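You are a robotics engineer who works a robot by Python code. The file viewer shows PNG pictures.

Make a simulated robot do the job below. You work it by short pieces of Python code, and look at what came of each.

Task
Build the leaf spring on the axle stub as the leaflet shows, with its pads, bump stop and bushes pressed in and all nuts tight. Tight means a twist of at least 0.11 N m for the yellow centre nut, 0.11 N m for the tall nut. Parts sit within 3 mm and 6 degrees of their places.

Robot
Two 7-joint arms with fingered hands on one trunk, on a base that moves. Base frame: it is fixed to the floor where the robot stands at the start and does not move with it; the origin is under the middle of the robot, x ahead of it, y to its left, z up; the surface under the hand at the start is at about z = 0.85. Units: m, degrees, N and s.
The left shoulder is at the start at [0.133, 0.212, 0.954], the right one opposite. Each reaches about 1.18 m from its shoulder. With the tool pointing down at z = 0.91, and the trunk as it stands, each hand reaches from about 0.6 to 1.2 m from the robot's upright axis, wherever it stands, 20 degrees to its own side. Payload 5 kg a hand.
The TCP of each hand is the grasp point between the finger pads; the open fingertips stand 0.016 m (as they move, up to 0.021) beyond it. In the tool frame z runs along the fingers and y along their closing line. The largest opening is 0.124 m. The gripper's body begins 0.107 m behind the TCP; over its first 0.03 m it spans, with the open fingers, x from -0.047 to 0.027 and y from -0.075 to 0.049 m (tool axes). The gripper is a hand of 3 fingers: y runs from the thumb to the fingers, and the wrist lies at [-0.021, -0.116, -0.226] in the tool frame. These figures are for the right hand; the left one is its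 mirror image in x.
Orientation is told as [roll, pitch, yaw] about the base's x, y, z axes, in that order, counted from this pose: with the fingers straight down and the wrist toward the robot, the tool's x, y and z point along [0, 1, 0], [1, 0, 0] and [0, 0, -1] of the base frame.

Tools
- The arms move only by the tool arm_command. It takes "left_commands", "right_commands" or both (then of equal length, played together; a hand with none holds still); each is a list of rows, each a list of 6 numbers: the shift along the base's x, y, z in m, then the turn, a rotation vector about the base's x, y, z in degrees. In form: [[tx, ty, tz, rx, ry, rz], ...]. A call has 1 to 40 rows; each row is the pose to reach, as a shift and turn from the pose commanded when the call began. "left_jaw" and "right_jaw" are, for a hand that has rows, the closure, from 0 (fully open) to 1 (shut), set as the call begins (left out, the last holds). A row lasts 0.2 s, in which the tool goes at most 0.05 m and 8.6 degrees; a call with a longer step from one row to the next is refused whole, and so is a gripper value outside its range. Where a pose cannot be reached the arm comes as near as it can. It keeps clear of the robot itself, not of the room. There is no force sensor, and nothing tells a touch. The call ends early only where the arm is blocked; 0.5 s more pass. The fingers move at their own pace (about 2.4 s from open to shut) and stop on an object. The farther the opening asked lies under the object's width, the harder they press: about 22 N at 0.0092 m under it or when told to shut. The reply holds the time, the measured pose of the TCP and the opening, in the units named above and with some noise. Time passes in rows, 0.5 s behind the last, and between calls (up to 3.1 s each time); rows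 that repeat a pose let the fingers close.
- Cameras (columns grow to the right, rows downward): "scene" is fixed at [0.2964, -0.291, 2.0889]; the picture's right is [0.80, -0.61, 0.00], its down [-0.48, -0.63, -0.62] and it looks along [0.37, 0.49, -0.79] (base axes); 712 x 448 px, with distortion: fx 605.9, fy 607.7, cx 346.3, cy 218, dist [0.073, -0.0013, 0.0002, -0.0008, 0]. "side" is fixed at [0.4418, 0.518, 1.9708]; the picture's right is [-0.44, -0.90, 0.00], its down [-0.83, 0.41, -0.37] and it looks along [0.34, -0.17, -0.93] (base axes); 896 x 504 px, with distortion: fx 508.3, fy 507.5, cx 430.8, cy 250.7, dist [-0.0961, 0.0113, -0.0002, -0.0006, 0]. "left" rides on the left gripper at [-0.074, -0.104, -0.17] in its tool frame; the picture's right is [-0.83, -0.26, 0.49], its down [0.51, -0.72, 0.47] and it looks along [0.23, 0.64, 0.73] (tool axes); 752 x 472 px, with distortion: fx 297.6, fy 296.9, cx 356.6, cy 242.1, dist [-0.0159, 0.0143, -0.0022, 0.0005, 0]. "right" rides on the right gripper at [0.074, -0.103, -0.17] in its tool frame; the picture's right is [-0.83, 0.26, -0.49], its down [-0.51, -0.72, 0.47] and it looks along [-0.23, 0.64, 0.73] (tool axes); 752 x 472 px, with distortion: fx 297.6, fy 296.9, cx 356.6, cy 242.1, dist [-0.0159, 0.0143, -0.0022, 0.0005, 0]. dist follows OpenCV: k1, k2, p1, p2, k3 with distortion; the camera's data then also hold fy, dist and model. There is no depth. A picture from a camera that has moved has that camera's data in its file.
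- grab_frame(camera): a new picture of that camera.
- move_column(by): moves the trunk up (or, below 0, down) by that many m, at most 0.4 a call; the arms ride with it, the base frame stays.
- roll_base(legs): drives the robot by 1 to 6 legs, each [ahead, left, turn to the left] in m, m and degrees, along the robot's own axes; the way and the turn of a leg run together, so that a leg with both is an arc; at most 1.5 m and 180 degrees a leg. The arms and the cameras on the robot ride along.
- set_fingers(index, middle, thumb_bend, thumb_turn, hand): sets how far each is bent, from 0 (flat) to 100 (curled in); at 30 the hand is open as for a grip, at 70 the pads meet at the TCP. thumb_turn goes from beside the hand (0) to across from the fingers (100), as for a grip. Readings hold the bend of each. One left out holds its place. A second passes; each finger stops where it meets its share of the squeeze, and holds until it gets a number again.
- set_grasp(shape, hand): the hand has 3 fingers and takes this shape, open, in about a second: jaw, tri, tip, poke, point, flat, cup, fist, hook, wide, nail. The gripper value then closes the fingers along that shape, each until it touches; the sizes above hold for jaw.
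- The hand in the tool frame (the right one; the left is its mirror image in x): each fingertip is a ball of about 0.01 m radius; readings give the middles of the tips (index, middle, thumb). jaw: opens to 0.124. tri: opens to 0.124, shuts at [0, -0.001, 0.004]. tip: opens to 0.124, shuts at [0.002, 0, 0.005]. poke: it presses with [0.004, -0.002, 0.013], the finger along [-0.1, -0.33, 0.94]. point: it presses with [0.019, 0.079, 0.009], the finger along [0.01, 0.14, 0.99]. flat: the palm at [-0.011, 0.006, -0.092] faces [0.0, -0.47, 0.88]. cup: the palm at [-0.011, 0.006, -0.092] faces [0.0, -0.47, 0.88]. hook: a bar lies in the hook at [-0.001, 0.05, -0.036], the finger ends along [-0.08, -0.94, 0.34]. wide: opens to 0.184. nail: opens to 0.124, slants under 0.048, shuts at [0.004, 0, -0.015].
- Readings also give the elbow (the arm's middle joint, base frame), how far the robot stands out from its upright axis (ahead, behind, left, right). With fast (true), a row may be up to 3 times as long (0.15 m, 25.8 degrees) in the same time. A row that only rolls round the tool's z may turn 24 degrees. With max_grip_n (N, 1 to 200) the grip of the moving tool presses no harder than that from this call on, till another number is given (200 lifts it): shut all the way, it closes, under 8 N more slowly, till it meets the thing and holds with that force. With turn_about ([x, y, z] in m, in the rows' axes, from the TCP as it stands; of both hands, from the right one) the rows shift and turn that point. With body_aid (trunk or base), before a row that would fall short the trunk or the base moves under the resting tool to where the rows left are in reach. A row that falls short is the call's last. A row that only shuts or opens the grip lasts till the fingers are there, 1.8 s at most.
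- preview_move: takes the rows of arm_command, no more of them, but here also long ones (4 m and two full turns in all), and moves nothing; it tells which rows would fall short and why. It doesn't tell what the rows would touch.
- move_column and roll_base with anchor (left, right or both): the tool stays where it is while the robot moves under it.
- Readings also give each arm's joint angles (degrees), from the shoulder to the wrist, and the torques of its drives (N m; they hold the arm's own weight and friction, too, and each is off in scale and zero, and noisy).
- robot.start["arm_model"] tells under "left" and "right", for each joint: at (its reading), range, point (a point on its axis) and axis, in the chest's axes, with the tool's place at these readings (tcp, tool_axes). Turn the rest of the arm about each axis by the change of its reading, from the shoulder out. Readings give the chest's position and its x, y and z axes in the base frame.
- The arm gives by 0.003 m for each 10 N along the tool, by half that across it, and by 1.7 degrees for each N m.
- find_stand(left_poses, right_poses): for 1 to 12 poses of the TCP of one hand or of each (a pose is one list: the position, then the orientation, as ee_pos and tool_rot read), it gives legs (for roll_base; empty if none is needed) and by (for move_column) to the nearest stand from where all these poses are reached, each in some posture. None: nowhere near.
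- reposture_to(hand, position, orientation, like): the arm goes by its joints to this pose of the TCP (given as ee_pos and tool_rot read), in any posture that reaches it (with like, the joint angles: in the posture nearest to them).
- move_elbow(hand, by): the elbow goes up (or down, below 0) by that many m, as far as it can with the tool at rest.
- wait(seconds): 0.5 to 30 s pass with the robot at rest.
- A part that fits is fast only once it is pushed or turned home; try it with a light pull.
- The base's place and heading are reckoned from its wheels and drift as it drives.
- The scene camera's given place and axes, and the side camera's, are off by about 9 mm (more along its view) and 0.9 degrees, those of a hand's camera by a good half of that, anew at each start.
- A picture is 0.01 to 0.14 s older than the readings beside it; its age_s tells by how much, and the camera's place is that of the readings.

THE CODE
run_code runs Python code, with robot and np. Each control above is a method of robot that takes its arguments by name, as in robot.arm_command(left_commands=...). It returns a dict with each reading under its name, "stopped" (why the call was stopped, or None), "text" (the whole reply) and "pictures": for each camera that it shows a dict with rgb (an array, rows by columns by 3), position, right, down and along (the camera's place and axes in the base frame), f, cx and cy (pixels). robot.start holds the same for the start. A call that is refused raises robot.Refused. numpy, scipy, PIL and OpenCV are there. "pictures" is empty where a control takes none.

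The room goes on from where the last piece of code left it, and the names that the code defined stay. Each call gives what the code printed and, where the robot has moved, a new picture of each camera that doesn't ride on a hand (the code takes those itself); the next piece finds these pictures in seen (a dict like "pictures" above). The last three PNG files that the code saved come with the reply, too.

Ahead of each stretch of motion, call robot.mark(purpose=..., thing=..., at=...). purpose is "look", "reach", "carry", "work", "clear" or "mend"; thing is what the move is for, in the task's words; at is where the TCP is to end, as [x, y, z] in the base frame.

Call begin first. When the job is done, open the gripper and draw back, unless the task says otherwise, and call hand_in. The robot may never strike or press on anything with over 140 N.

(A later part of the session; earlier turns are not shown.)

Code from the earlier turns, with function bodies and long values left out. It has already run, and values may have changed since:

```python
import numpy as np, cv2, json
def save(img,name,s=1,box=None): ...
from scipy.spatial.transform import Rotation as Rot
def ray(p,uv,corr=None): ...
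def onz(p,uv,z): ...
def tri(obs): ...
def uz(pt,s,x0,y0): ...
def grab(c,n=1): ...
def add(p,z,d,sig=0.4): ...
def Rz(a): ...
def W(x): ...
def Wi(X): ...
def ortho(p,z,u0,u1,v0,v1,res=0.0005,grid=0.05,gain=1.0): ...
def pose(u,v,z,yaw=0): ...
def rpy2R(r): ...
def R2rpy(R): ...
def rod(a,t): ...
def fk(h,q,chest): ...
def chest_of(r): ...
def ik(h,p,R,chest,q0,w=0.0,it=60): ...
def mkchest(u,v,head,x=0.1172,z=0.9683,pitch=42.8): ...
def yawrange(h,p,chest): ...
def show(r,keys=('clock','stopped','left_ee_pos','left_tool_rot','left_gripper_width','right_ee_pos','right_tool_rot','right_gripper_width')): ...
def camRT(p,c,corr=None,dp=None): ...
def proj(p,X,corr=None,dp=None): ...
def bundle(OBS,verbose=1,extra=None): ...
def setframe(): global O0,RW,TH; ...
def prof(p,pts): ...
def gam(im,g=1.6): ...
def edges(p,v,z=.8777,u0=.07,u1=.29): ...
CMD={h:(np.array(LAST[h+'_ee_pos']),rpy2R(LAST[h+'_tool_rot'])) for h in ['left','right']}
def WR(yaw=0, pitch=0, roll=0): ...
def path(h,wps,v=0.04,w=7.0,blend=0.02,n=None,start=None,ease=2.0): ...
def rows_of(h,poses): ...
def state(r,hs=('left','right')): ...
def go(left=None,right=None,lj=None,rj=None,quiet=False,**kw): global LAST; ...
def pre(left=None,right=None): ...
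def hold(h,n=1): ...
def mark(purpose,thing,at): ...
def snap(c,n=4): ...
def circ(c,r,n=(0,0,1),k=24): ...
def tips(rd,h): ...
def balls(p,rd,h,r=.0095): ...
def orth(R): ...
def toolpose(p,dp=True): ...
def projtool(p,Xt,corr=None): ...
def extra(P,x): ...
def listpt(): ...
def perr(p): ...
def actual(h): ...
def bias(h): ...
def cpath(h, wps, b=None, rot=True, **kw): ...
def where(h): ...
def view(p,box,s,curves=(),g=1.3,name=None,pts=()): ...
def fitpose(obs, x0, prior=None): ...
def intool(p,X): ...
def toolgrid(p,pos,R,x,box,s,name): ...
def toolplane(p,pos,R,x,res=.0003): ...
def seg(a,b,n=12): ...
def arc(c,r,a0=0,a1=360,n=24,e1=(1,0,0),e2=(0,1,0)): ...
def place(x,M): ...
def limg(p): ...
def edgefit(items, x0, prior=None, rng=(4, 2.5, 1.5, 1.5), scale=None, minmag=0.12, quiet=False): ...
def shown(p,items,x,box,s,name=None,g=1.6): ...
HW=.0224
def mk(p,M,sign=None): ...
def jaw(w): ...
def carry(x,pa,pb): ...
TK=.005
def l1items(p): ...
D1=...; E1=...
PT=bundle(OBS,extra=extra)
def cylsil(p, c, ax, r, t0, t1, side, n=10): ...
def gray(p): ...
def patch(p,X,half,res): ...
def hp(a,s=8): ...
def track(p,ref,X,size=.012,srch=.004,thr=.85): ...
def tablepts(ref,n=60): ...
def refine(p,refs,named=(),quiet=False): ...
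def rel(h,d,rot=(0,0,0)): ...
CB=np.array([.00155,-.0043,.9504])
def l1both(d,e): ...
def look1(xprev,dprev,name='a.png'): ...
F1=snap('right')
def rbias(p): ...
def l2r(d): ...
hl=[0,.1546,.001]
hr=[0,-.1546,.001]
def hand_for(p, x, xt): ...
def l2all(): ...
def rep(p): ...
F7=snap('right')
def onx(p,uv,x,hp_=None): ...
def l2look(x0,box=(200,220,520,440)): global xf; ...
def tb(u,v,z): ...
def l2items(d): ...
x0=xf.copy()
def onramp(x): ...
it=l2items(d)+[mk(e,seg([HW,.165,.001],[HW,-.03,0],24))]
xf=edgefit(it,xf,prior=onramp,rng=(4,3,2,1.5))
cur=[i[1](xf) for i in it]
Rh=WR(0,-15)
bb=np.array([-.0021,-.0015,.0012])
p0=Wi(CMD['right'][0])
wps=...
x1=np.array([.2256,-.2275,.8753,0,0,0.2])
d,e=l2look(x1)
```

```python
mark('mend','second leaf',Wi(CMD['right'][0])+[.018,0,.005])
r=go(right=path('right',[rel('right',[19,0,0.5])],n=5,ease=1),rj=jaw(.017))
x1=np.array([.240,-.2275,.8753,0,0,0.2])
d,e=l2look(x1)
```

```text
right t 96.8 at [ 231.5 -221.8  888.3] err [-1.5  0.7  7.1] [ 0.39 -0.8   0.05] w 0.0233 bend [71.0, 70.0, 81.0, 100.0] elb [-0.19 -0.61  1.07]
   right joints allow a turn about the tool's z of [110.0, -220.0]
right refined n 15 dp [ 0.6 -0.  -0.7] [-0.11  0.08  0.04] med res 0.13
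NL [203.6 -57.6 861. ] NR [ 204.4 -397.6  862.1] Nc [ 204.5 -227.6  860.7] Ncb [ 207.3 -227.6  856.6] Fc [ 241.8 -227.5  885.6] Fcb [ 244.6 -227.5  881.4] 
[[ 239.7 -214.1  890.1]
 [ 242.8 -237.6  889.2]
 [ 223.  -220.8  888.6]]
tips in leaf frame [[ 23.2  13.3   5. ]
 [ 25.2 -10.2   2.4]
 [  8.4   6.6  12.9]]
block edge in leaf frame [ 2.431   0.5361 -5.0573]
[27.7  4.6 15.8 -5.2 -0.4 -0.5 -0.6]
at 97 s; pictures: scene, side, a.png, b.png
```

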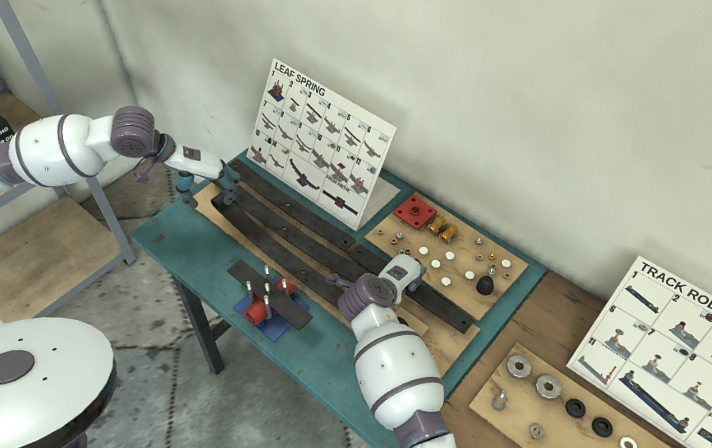

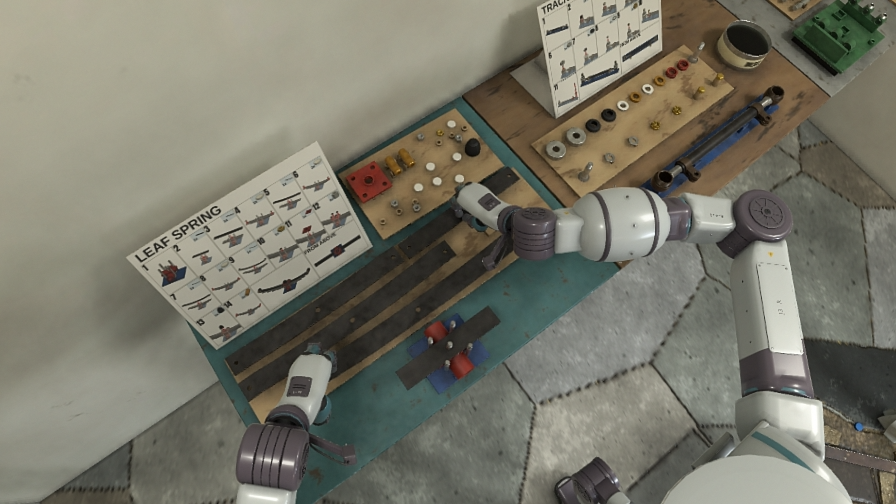

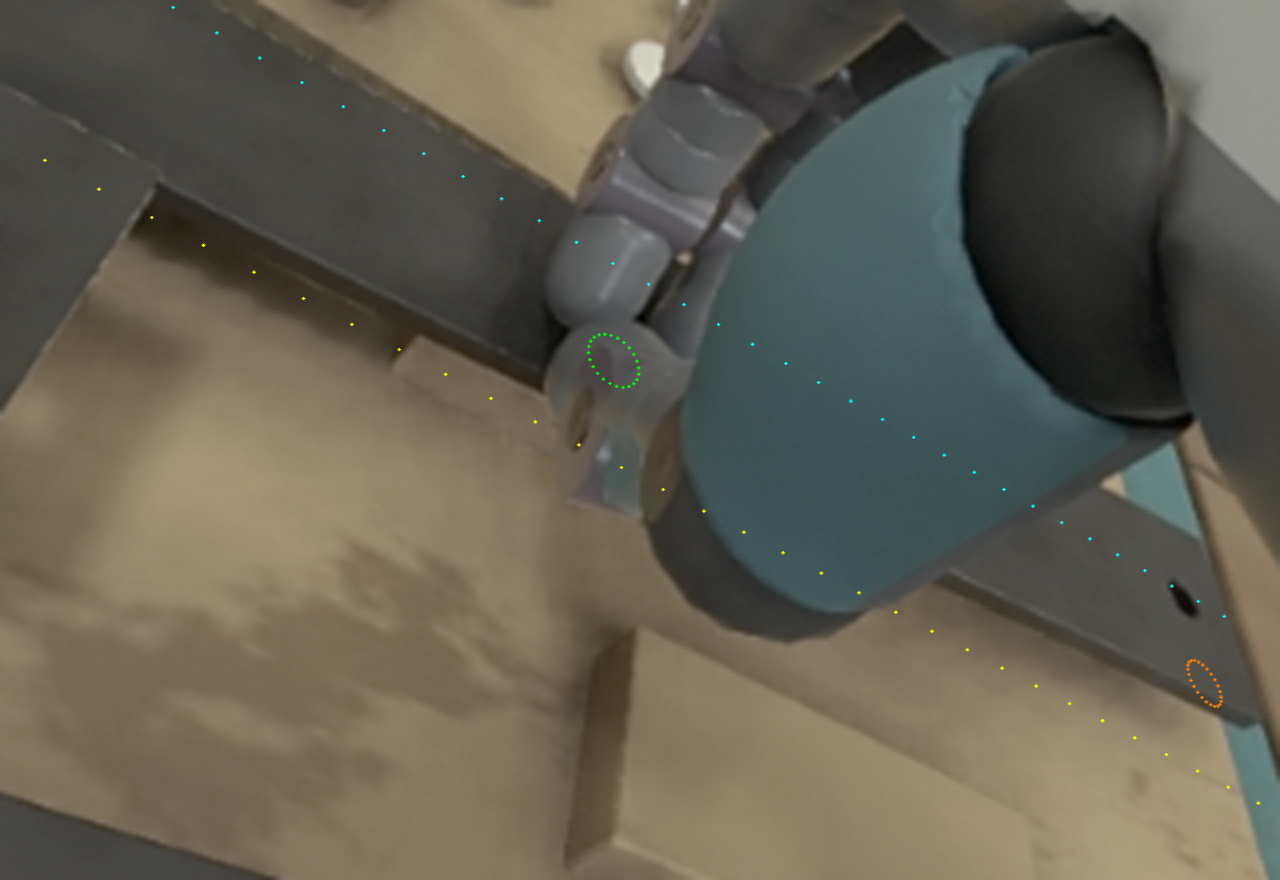

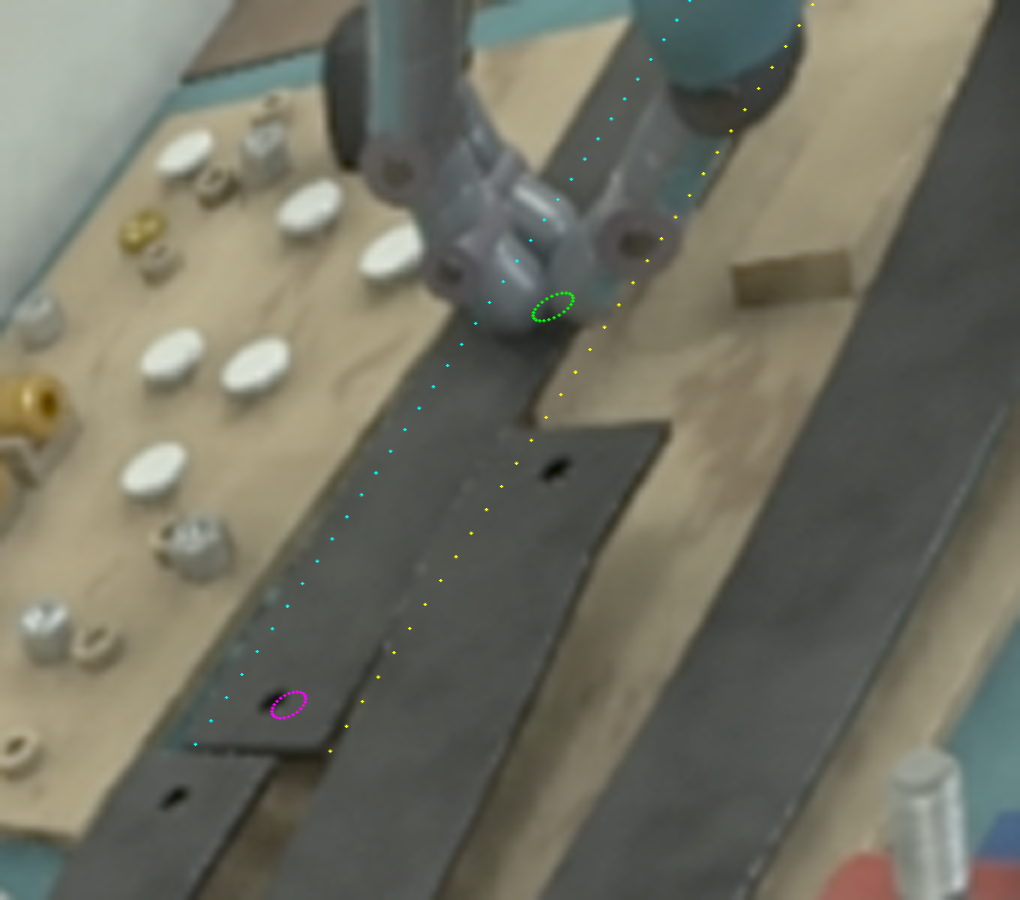

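```python
refine(e,[E1],['uNL'])
Ph=onz(d,uz((1184,599),4,200,220),.8763);Pl=onz(e,uz((275,701),6,370,0),.8763);print(Wi(Ph)*1000,Wi(Pl)*1000)
c=(Wi(Ph)+Wi(Pl))/2;dv=Wi(Pl)-Wi(Ph)
x0=np.r_[c[:2],.8753,0,0,np.degrees(np.arctan2(-dv[0],dv[1]))];print(x0)
flat=lambda x:[(x[2]-.8753)/.0004,x[4]/.3]
it=[mk(d,seg([-HW,.085,0],[-HW,.025,0],16)),mk(d,seg([HW,.09,.0005],[HW,.035,0],16)),mk(d,seg([-HW,-.08,-TK+.0005],[-HW,-.16,-TK+.001],12)),mk(d,arc(hr,.0048)),mk(e,arc(hl,.0048)),mk(e,seg([HW,.15,.001],[HW,.04,0],24))]
xf=edgefit(it,x0,prior=flat,rng=(3,2,1.5))
cur=[i[1](xf) for i in it]
save(view(d,(200,220,520,440),4,cur,g=1.5),'a.png');save(view(e,(370,0,540,150),6,[place(xf,m) for m in l2all()],g=1.6),'b.png'); rep(d)
s_=grab('side',4);save(view(s_,(380,140,560,280),6,[place(xf,m) for m in l2all()],g=1.5),'c.png')
```

```text
left refined n 36 dp [-0.1  0.2 -1. ] [-0.02 -0.01  0.05] med res 0.12
[ 261.0752 -383.4617  876.3   ] [243.8958 -72.8752 876.3   ]
[ 0.2525 -0.2282  0.8753  0.      0.      3.166 ]
fit [ 251.97 -227.96  875.05   -0.12    0.1     3.04] sd [0.64 0.83 0.6  0.1  0.25 0.1 ] rms [(0.12, 16), (0.23, 15), (0.15, 12), (0.77, 24), (0.69, 22), (0.4, 18)]
NL [220.6 -59.4 875.7] NR [ 238.6 -398.9  876.4] Nc [ 229.6 -229.1  875.1] Ncb [ 229.6 -229.2  870.1] Fc [ 274.3 -226.8  875. ] Fcb [ 274.3 -226.8  870. ] 
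[[ 239.7 -214.1  890.1]
 [ 242.8 -237.6  889.2]
 [ 223.  -220.8  888.6]]
tips in leaf frame [[-11.6  14.4  15.1]
 [ -9.6  -9.2  14.1]
 [-28.6   8.6  13.5]]
block edge in leaf frame [-23.8738   2.2343  -4.7897]
at 97 s; pictures: a.png, b.png, c.png
```

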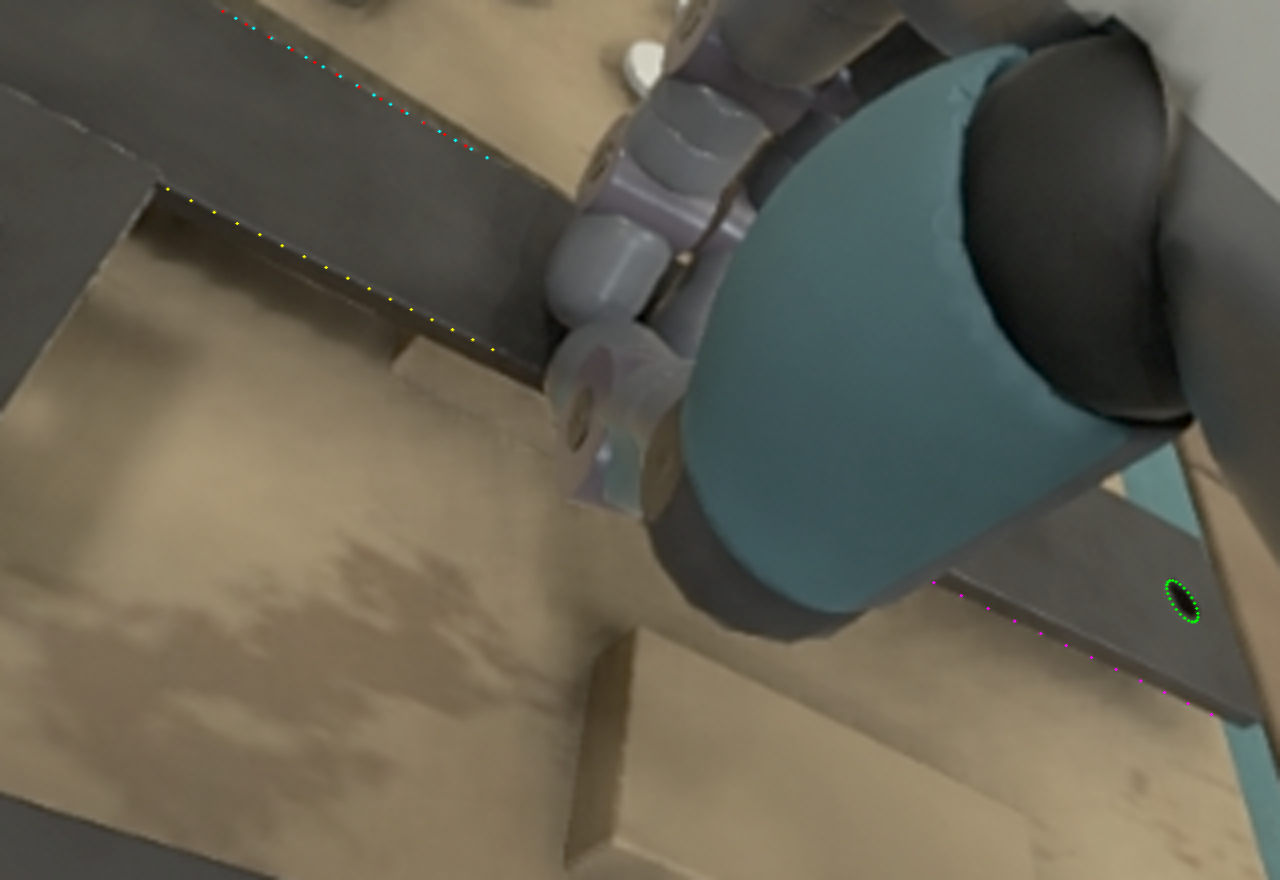

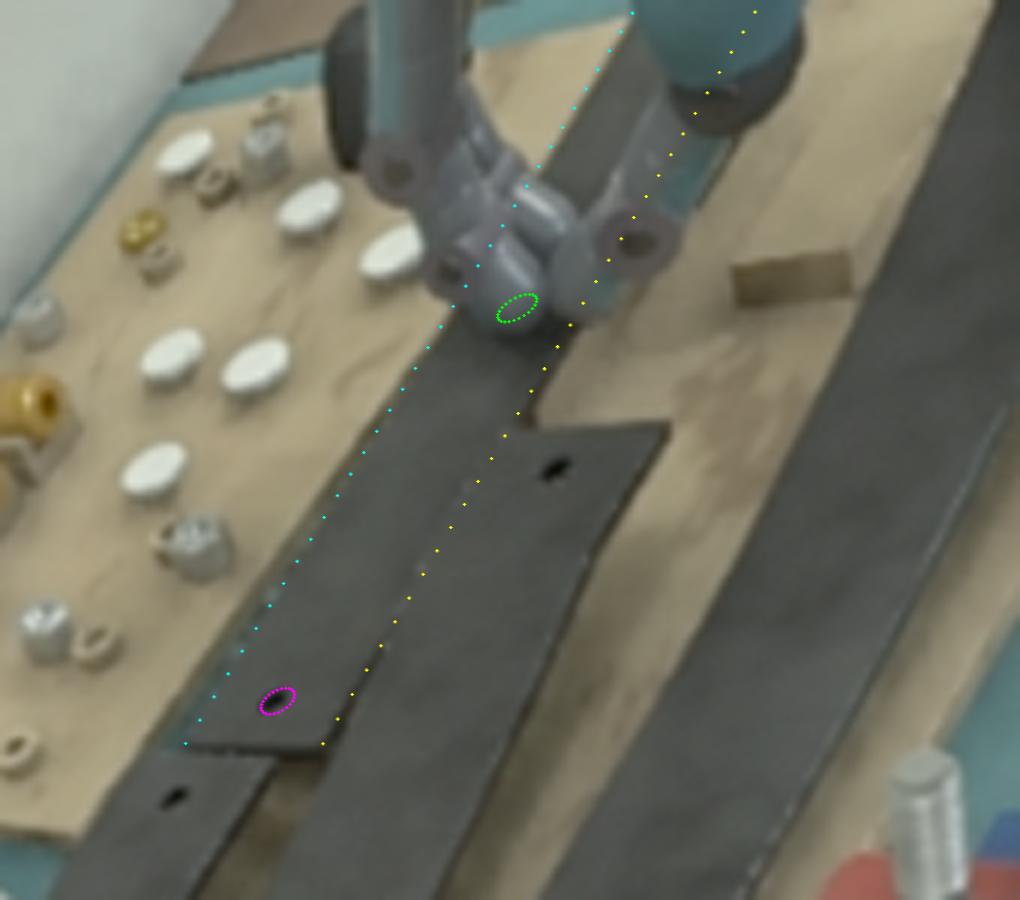

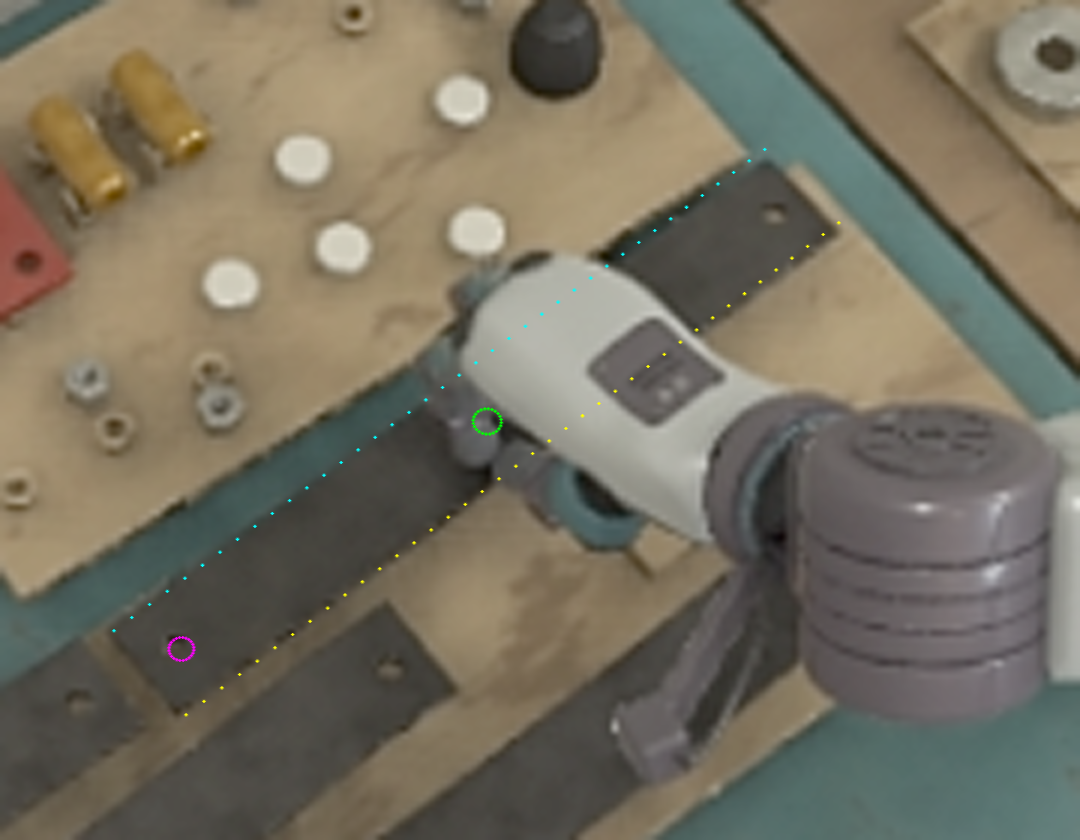

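```python
mark('reach','second leaf',[.2505,-.224,.8795])
r=go(right=path('right',[rel('right',[0,0,20])],n=2,ease=.5),quiet=True)
Rg=WR(3,0)
r=go(right=path('right',[(np.array([.2505,-.224,.905])-bb,Rg),(np.array([.2505,-.224,.896])-bb,Rg)],n=6,ease=1,blend=.004),rj=jaw(.060))
d=snap('right');e=snap('left');refine(d,[F1,F7],['pad1','r1','ph3','ph4']);refine(e,[E1],['uNL'])
it=[mk(d,seg([-HW,.085,0],[-HW,.025,0],16)),mk(d,seg([HW,.09,.0005],[HW,.02,0],16)),mk(d,seg([-HW,-.10,-TK+.0005],[-HW,-.16,-TK+.001],12)),mk(d,arc([0,0,0],.0056)),mk(d,arc(hr,.0048)),mk(e,arc(hl,.0048)),mk(e,seg([HW,.15,.001],[HW,.04,0],24))]
xf=edgefit(it,xf,prior=flat,rng=(3,2,1.5))
cur=[i[1](xf) for i in it]
save(view(d,(200,220,520,440),4,cur,g=1.5),'a.png');save(view(e,(370,0,540,150),6,[place(xf,m) for m in l2all()],g=1.6),'b.png'); rep(d); print(intool(d,W(xf[:3]))*1000, rbias(d)[0]*1000)
```

```text
right t 99.3 at [ 250.8 -223.3  895. ] err [-1.8 -0.8  0.2] [ 0.22 -0.29  0.14] w 0.0561 bend [51.0, 51.0, 52.0, 100.0] elb [-0.16 -0.58  1.1 ]
   right joints allow a turn about the tool's z of [140.0, -190.0]
right refined n 19 dp [ 0.1 -0.6 -0.8] [-0.08 -0.    0.  ] med res 0.14
left refined n 32 dp [-0.1  1.  -0.9] [ 0.   -0.04  0.01] med res 0.11
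fit [ 251.59 -226.69  875.82   -0.24   -0.21    3.  ] sd [0.2  0.18 0.36 0.09 0.34 0.06] rms [(0.1, 16), (0.1, 16), (0.07, 12), (0.12, 22), (0.69, 19), (0.85, 24), (0.34, 14)]
NL [220.3 -58.1 876. ] NR [ 238.1 -397.6  877.5] Nc [ 229.2 -227.9  875.7] Ncb [ 229.2 -227.9  870.7] Fc [ 274.  -225.5  875.9] Fcb [ 274.  -225.5  870.9] 
[[ 289.4 -213.7  891.6]
 [ 290.7 -238.7  891.6]
 [ 210.4 -226.5  891.7]]
tips in leaf frame [[ 38.5  10.9  15.6]
 [ 38.4 -14.2  15.6]
 [-41.1   2.3  16.1]]
block edge in leaf frame [-23.597    0.947   -5.4352]
[-1.9714  0.8541 20.1107] [-2.073  -2.3057  1.1334]
at 99 s; pictures: scene, side, a.png, b.png
```

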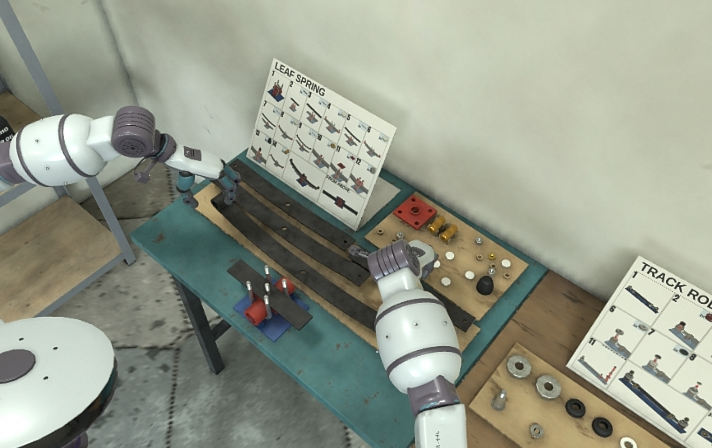

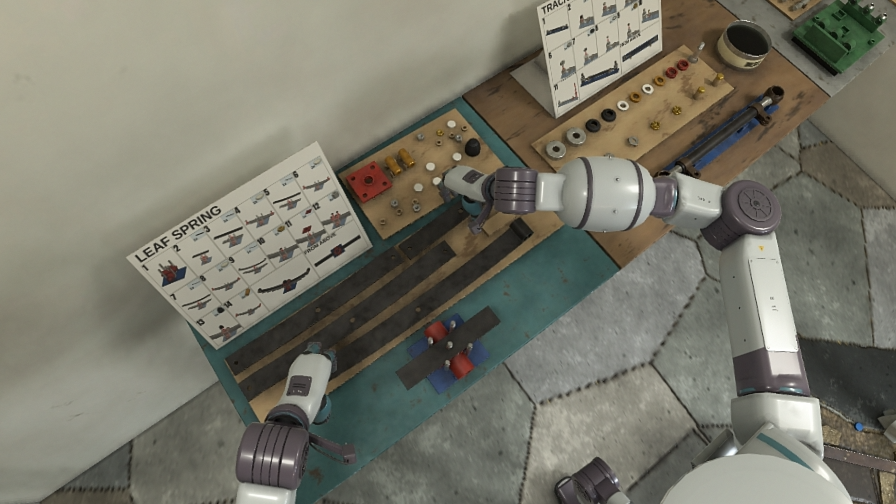

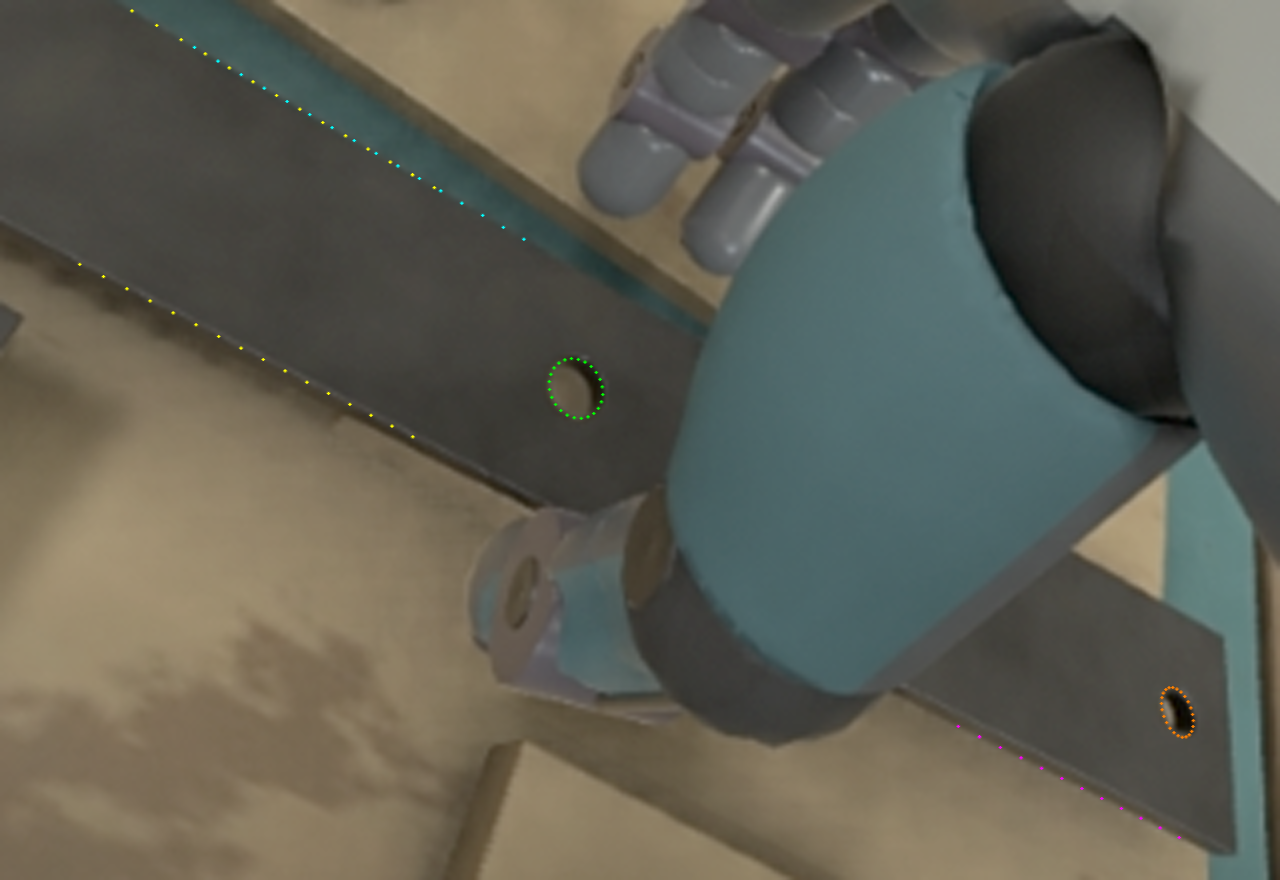

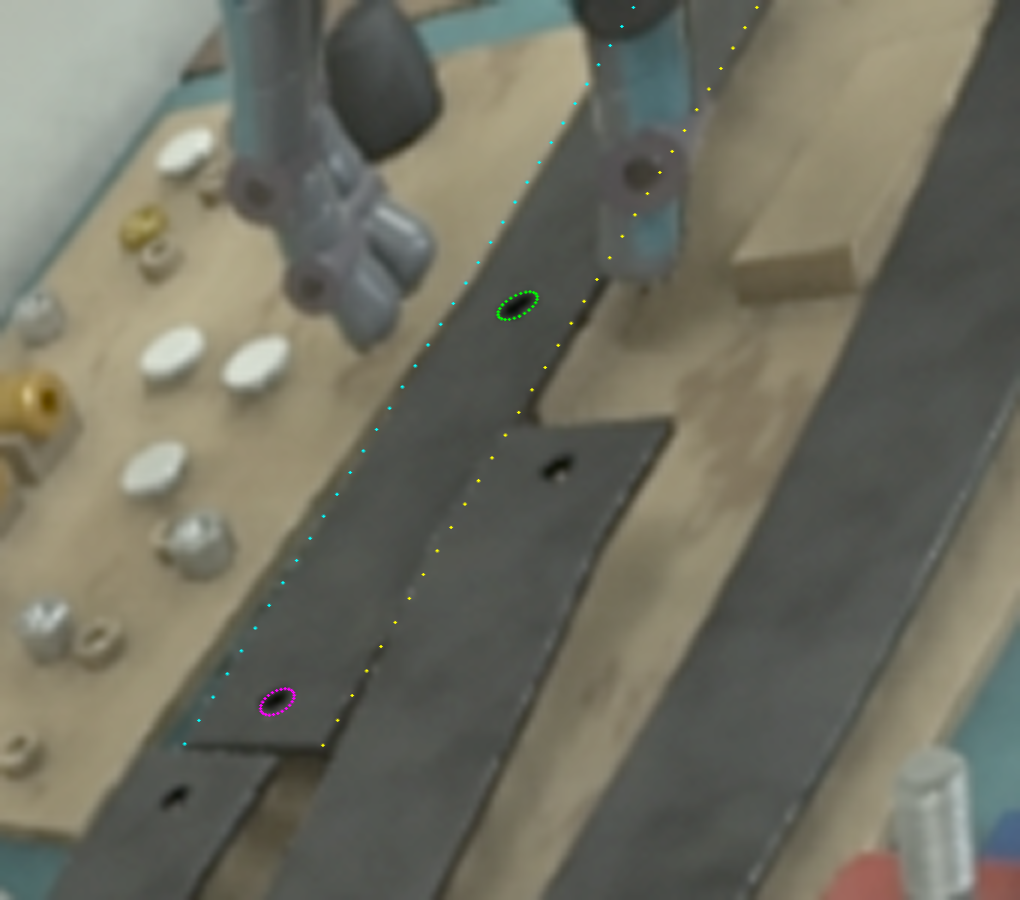

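```python
r=go(right=path('right',[rel('right',[0.3,1.3,-15.0])],n=3,ease=1),quiet=True)
where('right')
r=go(right=hold('right',1),rj=1.0)
d=snap('right');e=snap('left');refine(d,[F1,F7],['pad1','r1','ph3','ph4']);refine(e,[E1],['uNL'])
it=[mk(d,seg([-HW,.085,0],[-HW,.025,0],16)),mk(d,seg([HW,.09,.0005],[HW,.03,0],16)),mk(d,seg([-HW,-.11,-TK+.0005],[-HW,-.16,-TK+.001],12)),mk(d,arc([0,0,0],.0056)),mk(d,arc(hr,.0048)),mk(e,arc(hl,.0048)),mk(e,seg([HW,.15,.001],[HW,.04,0],24))]
x2=edgefit(it,xf,rng=(4,3,2,1.5))
cur=[i[1](x2) for i in it]
save(view(d,(200,220,520,440),4,cur,g=1.5),'a.png');save(view(e,(370,0,540,150),6,[place(x2,m) for m in l2all()],g=1.6),'b.png'); print(intool(d,W(x2[:3]))*1000, rbias(d)[0]*1000,r['right_fingertips'])
```

```text
right true [ 250.  -223.1  880.5] rpy [ 0.25 -0.41  3.08] off cmd [-2.9 -1.9  0.7]
right t 102.5 at [ 248.8 -222.9  878.7] err [-4.1 -1.7 -1.1] [ 0.22 -0.29  0.04] w 0.0395 bend [58.0, 57.0, 58.0, 100.0] elb [-0.16 -0.58  1.09]
   right joints allow a turn about the tool's z of [140.0, -190.0]
right refined n 20 dp [-0.3 -0.8 -1.1] [-0.09  0.03  0.03] med res 0.12
left refined n 31 dp [-0.1  1.  -0.8] [ 0.01 -0.03  0.01] med res 0.12
fit [ 250.97 -226.51  875.85   -0.16   -0.06    3.1 ] sd [0.24 0.25 0.41 0.09 0.39 0.06] rms [(0.13, 16), (0.13, 16), (0.05, 12), (0.13, 23), (0.68, 17), (0.72, 24), (0.48, 20)]
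[-2.7619  1.0927  3.3796] [-3.1863 -2.6249 -0.5665] [[0.0074, 0.029, 0.0046], [-0.0167, 0.0302, 0.0032], [0.0, -0.0294, 0.0034]]
at 102 s; pictures: scene, side, a.png, b.png
```

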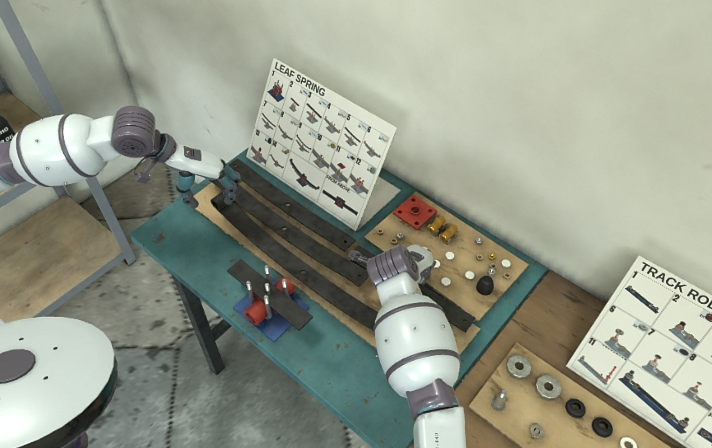

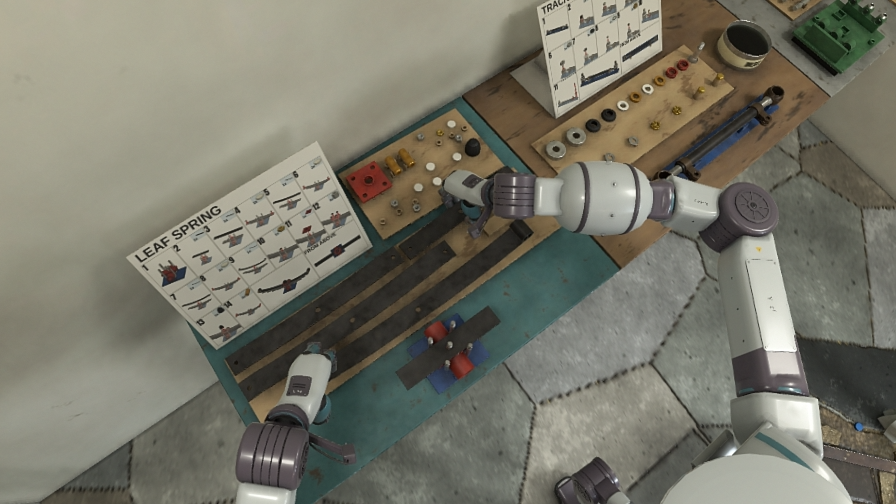

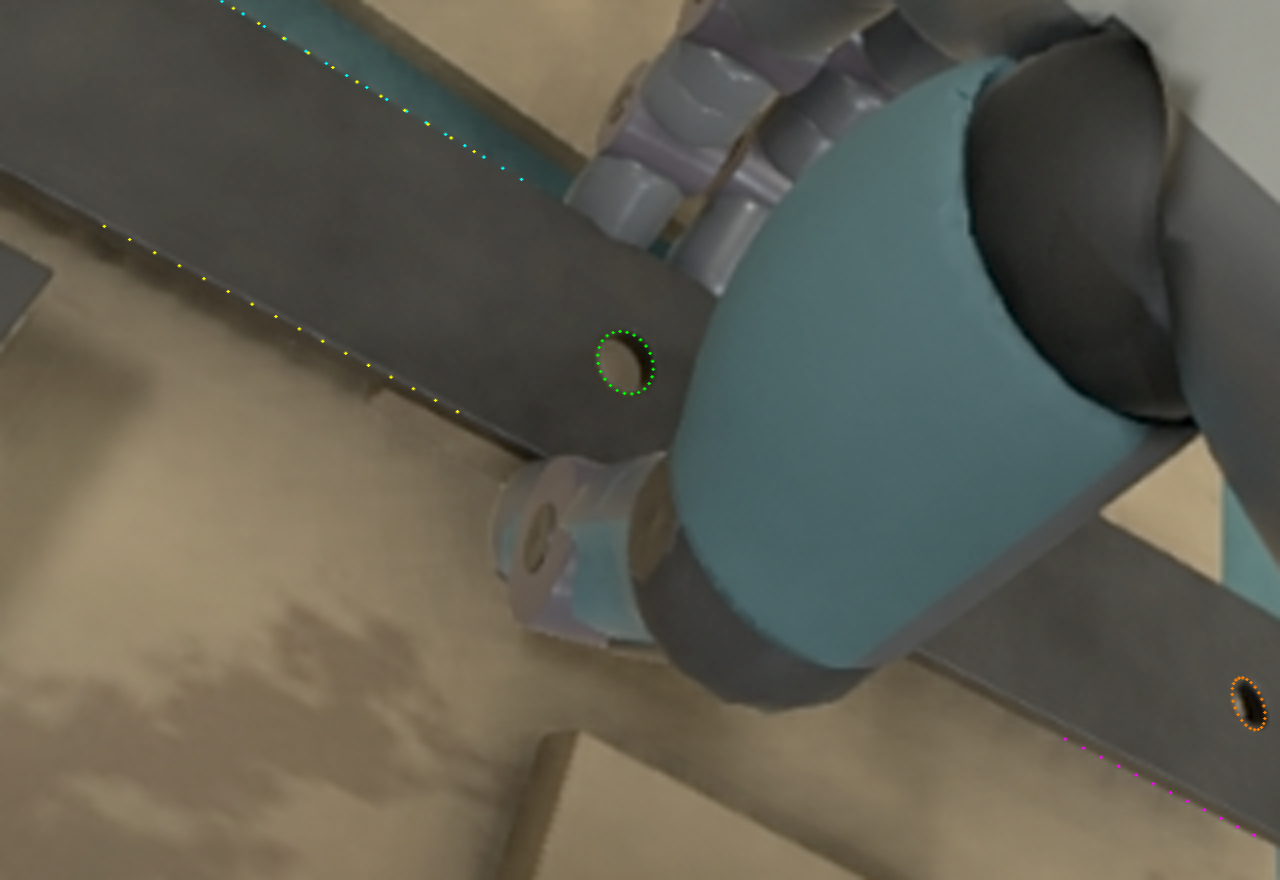

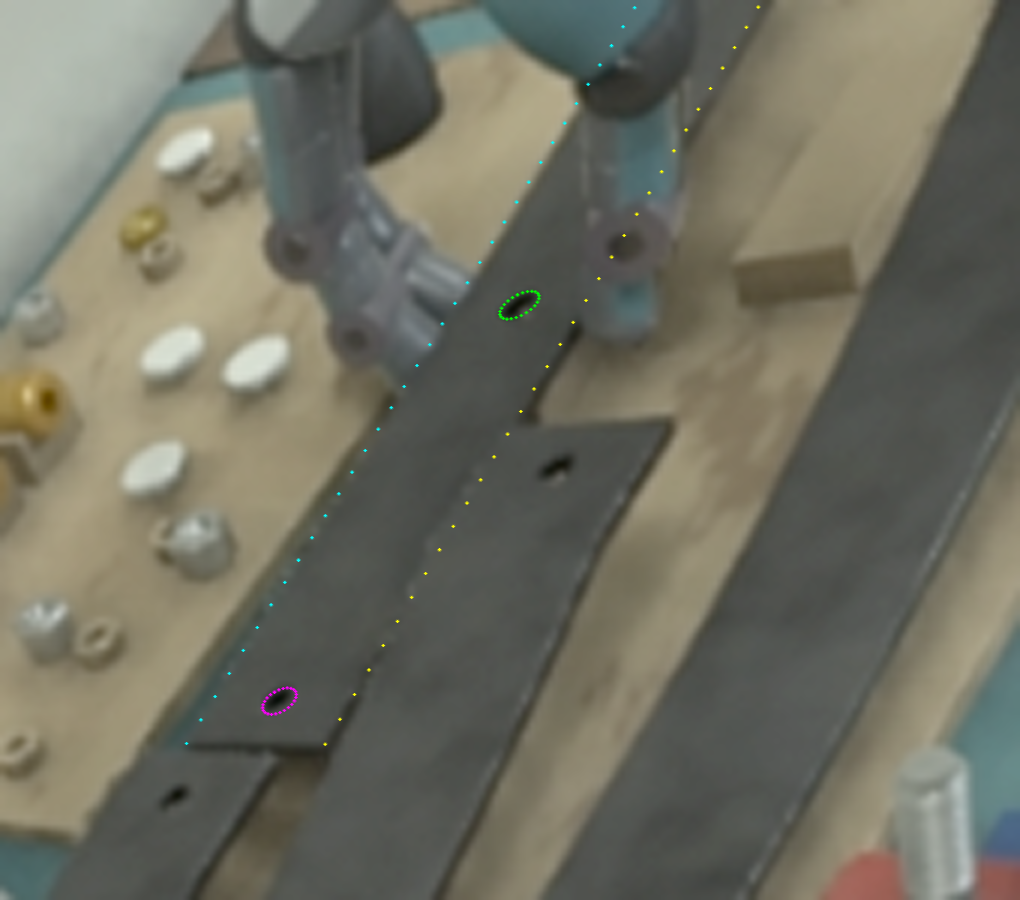

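```python
mark('carry','second leaf',[.0005,-.0015,.993])
dprev=d
r=go(right=path('right',[rel('right',[0,0,18])],n=4,ease=1.5))
d=snap('right');e=snap('left');refine(d,[F1,F7],['pad1','r1','ph3','ph4']);refine(e,[E1],['uNL'])
it=[mk(d,seg([-HW,.085,0],[-HW,.025,0],16)),mk(d,seg([HW,.09,.0005],[HW,.03,0],16)),mk(d,seg([-HW,-.11,-TK+.0005],[-HW,-.16,-TK+.001],12)),mk(d,arc([0,0,0],.0056)),mk(d,arc(hr,.0048)),mk(e,arc(hl,.0048)),mk(e,seg([HW,.15,.001],[HW,.04,0],24))]
x3=edgefit(it,carry(x2,dprev,d),rng=(4,3,2,1.5))
cur=[i[1](x3) for i in it]
save(view(d,(200,220,520,440),4,cur,g=1.5),'a.png');save(view(e,(370,0,540,150),6,[place(x3,m) for m in l2all()],g=1.6),'b.png'); print(intool(d,W(x3[:3]))*1000, rbias(d)[0]*1000,r['right_fingertips'])
```

```text
right t 104.3 at [ 251.2 -221.2  897.3] err [-1.7 -0.  -0.5] [-0.11  0.09  0.04] w 0.0394 bend [58.0, 57.0, 58.0, 100.0] elb [-0.16 -0.58  1.1 ]
   right joints allow a turn about the tool's z of [140.0, -190.0]
right refined n 21 dp [ 0.3 -1.6 -0.4] [-0.09  0.01  0.14] med res 0.12
left refined n 25 dp [-1.7  1.   0.2] [ 0.05  0.04 -0.06] med res 0.08
fit [ 252.15 -224.73  894.4     0.07    0.36    3.75] sd [0.23 0.2  0.37 0.09 0.43 0.06] rms [(0.18, 16), (0.05, 12), (0.07, 12), (0.18, 23), (0.59, 18), (0.7, 24), (0.11, 24)]
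[-2.9484  1.1765  3.6735] [-2.0793 -0.6351  0.261 ] [[0.0074, 0.029, 0.0046], [-0.0167, 0.0302, 0.0032], [-0.0017, -0.0303, 0.0032]]
at 104 s; pictures: scene, side, a.png, b.png
```

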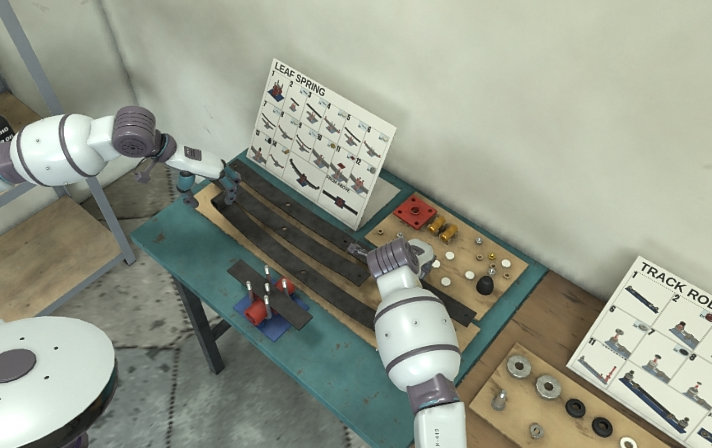

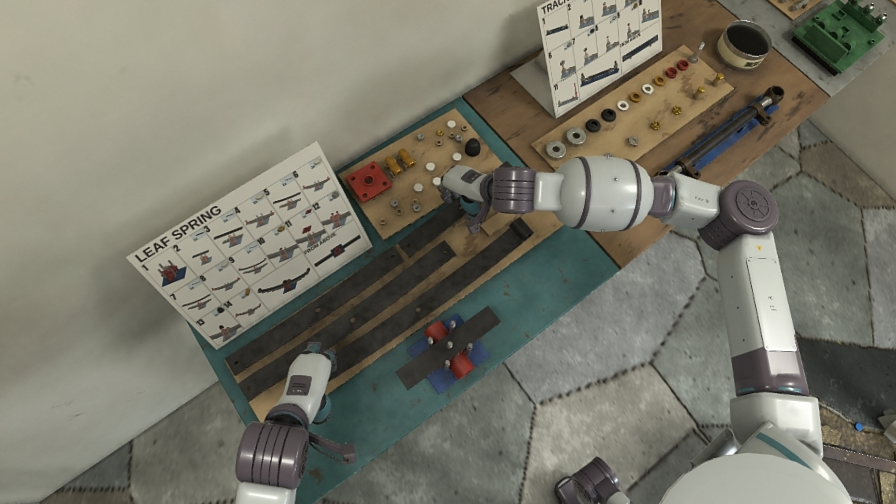

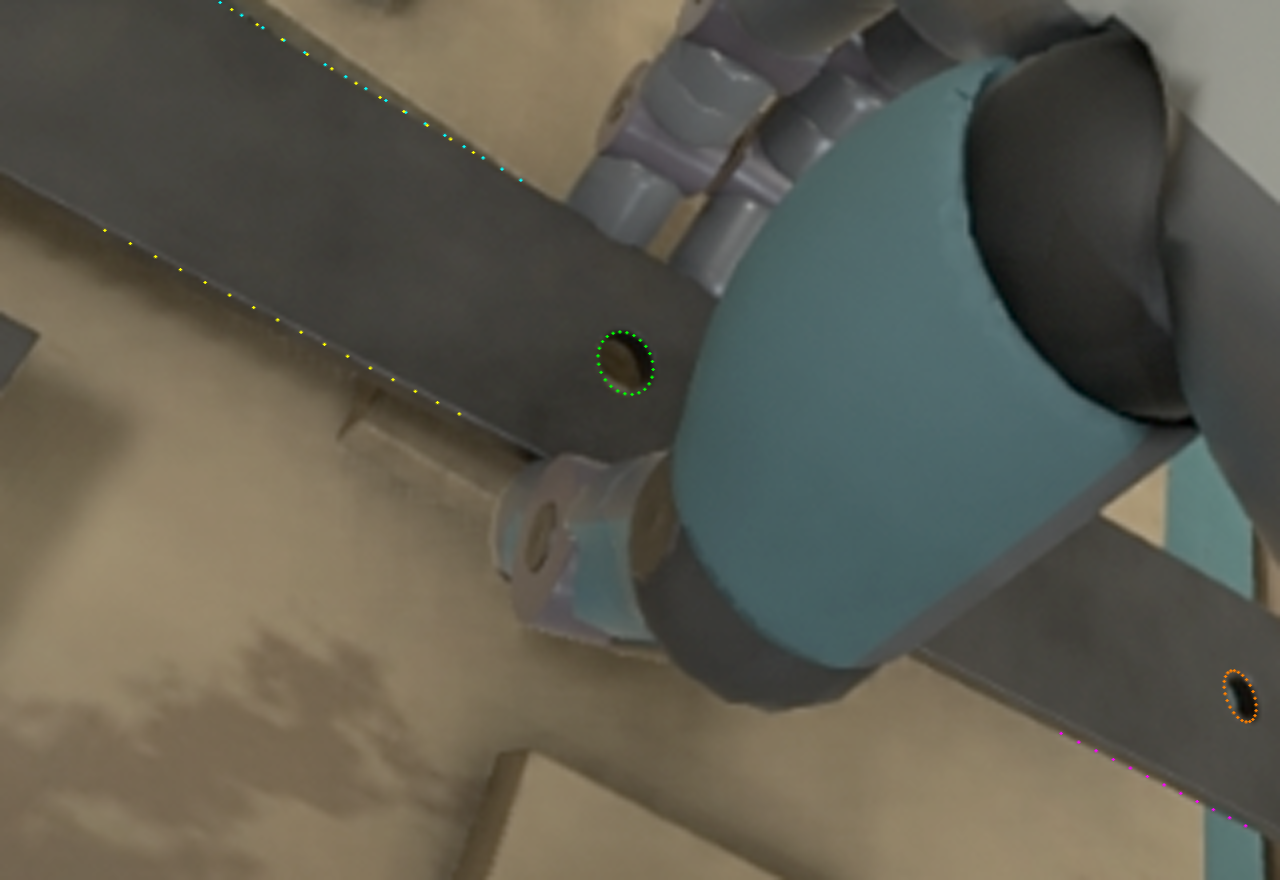

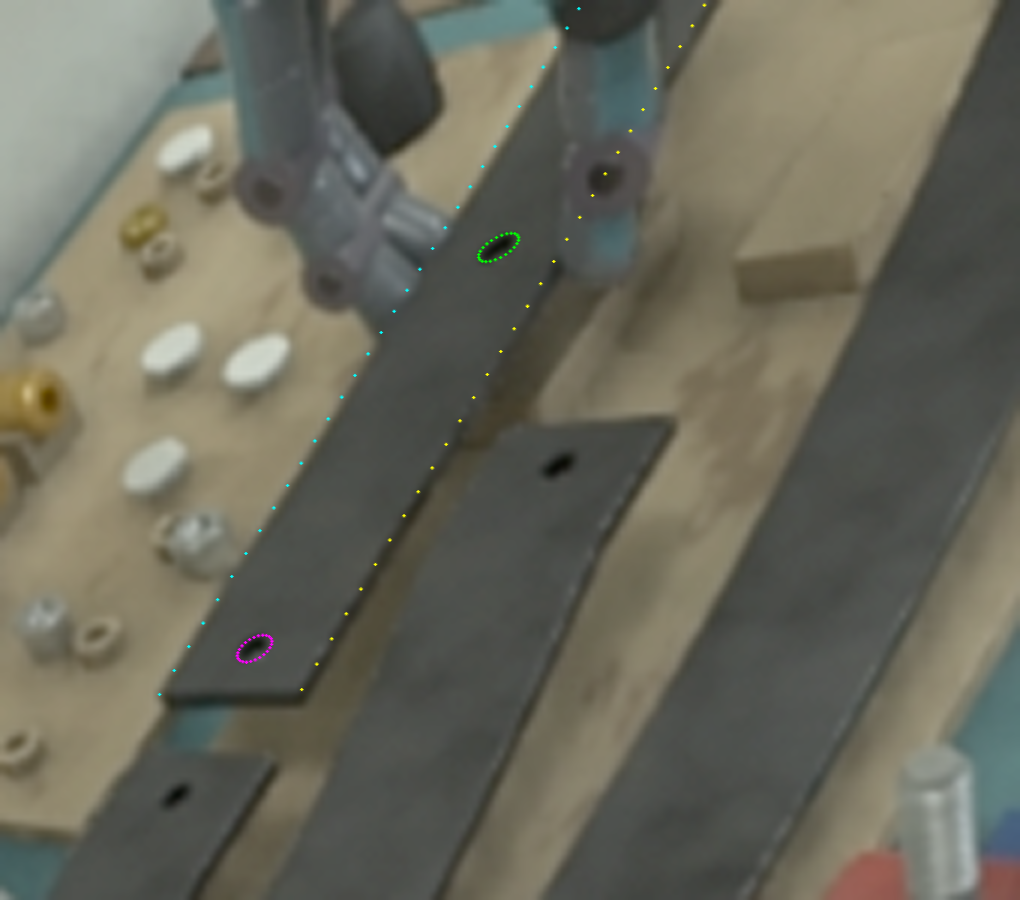

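```python
print(CB)
xt=np.array([CB[0],CB[1],.988,0,0,.25])
pt,Rt=hand_for(d,x3,xt);b=rbias(d);b=(np.array([-.0018,-.0012,.0005]),np.eye(3));print(pt*1000)
p0=Wi(CMD['right'][0])
pth=cpath('right',[([p0[0]-.005,p0[1],.975],None),([.16,-.14,1.005],None),(pt+[.03,-.02,.008],Rt),(pt,Rt)],b=b,v=.03,blend=.04,ease=3)
print(len(pth)); r=go(right=pth)
def lookL(x0,half,hl,endz=.001,name='a.png',rng=(3,2,1.5,1.2),extra=None):
    d=snap('right');e=snap('left');refine(d,[D1],['uNL']);refine(e,[E1],['uNL'])
    x0=x0(d) if callable(x0) else x0
    zz=lambda y:endz*(y/half)**2
    S=lambda u,y0,y1,dz,n=16:np.array([[u,y,zz(y)+dz] for y in np.linspace(y0,y1,n)])
    it=[mk(d,S(-HW,min(half-.003,.16),.04,-TK)),mk(d,S(HW,min(half-.003,.16),.045,0)),mk(d,arc([0,0,0],.0056)),
        mk(e,S(HW,min(half-.003,.15),.04,0)),mk(e,S(-HW,min(half-.003,.15),.04,-TK)),mk(e,arc([0,0,0],.0056))]
    if half<.18: it+=[mk(d,arc(hl,.0048)),mk(e,arc(hl,.0048))]
    x=edgefit(it,x0,rng=rng); print('hole-bolt',np.round((x[:3]-CB)*1000,1),'in tool',np.round(intool(d,W(x[:3]))*1000,1))
    pts=[PT[n] for n in PT if n[0] in 'u']
    a=view(d,(50,100,420,400),2.4,[i[1](x) for i in it if i[0] is d],pts=pts,g=1.6);b=view(e,(400,40,700,340),2.4,[i[1](x) for i in it if i[0] is e],pts=pts,g=1.6)
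    save(np.hstack([a,b]),name); return x,d,e
dprev=d
x4,d,e=lookL(lambda d:carry(x3,dprev,d),.17,hl)
```

```text
[ 0.0015 -0.0043  0.9504]
[  0.373   -1.3252 991.652 ]
17
right t 108.3 at [  1.   -3.6 991.8] err [-1.1 -3.5  0.6] [ 0.08 -0.26 -0.14] w 0.0393 bend [58.0, 57.0, 58.0, 100.0] elb [-0.08 -0.46  1.17]
   right joints allow a turn about the tool's z of [100.0, -250.0]
right refined n 11 dp [-0.3  0.  -0.3] [-0.11  0.07  0.09] med res 0.12
left refined n 35 dp [-1.7  1.1  0.2] [ 0.05  0.04 -0.06] med res 0.09
fit [  1.26  -5.86 987.02   0.55  -2.22   0.13] sd [0.09 0.08 0.13 0.08 0.35 0.05] rms [(0.1, 16), (0.23, 13), (0.09, 22), (0.18, 16), (0.04, 16), (0.13, 18), (0.65, 23), (0.37, 20)]
hole-bolt [-0.3 -1.6 36.6] in tool [-2.9  1.4  4.4]
at 108 s; pictures: scene, side, a.png
```

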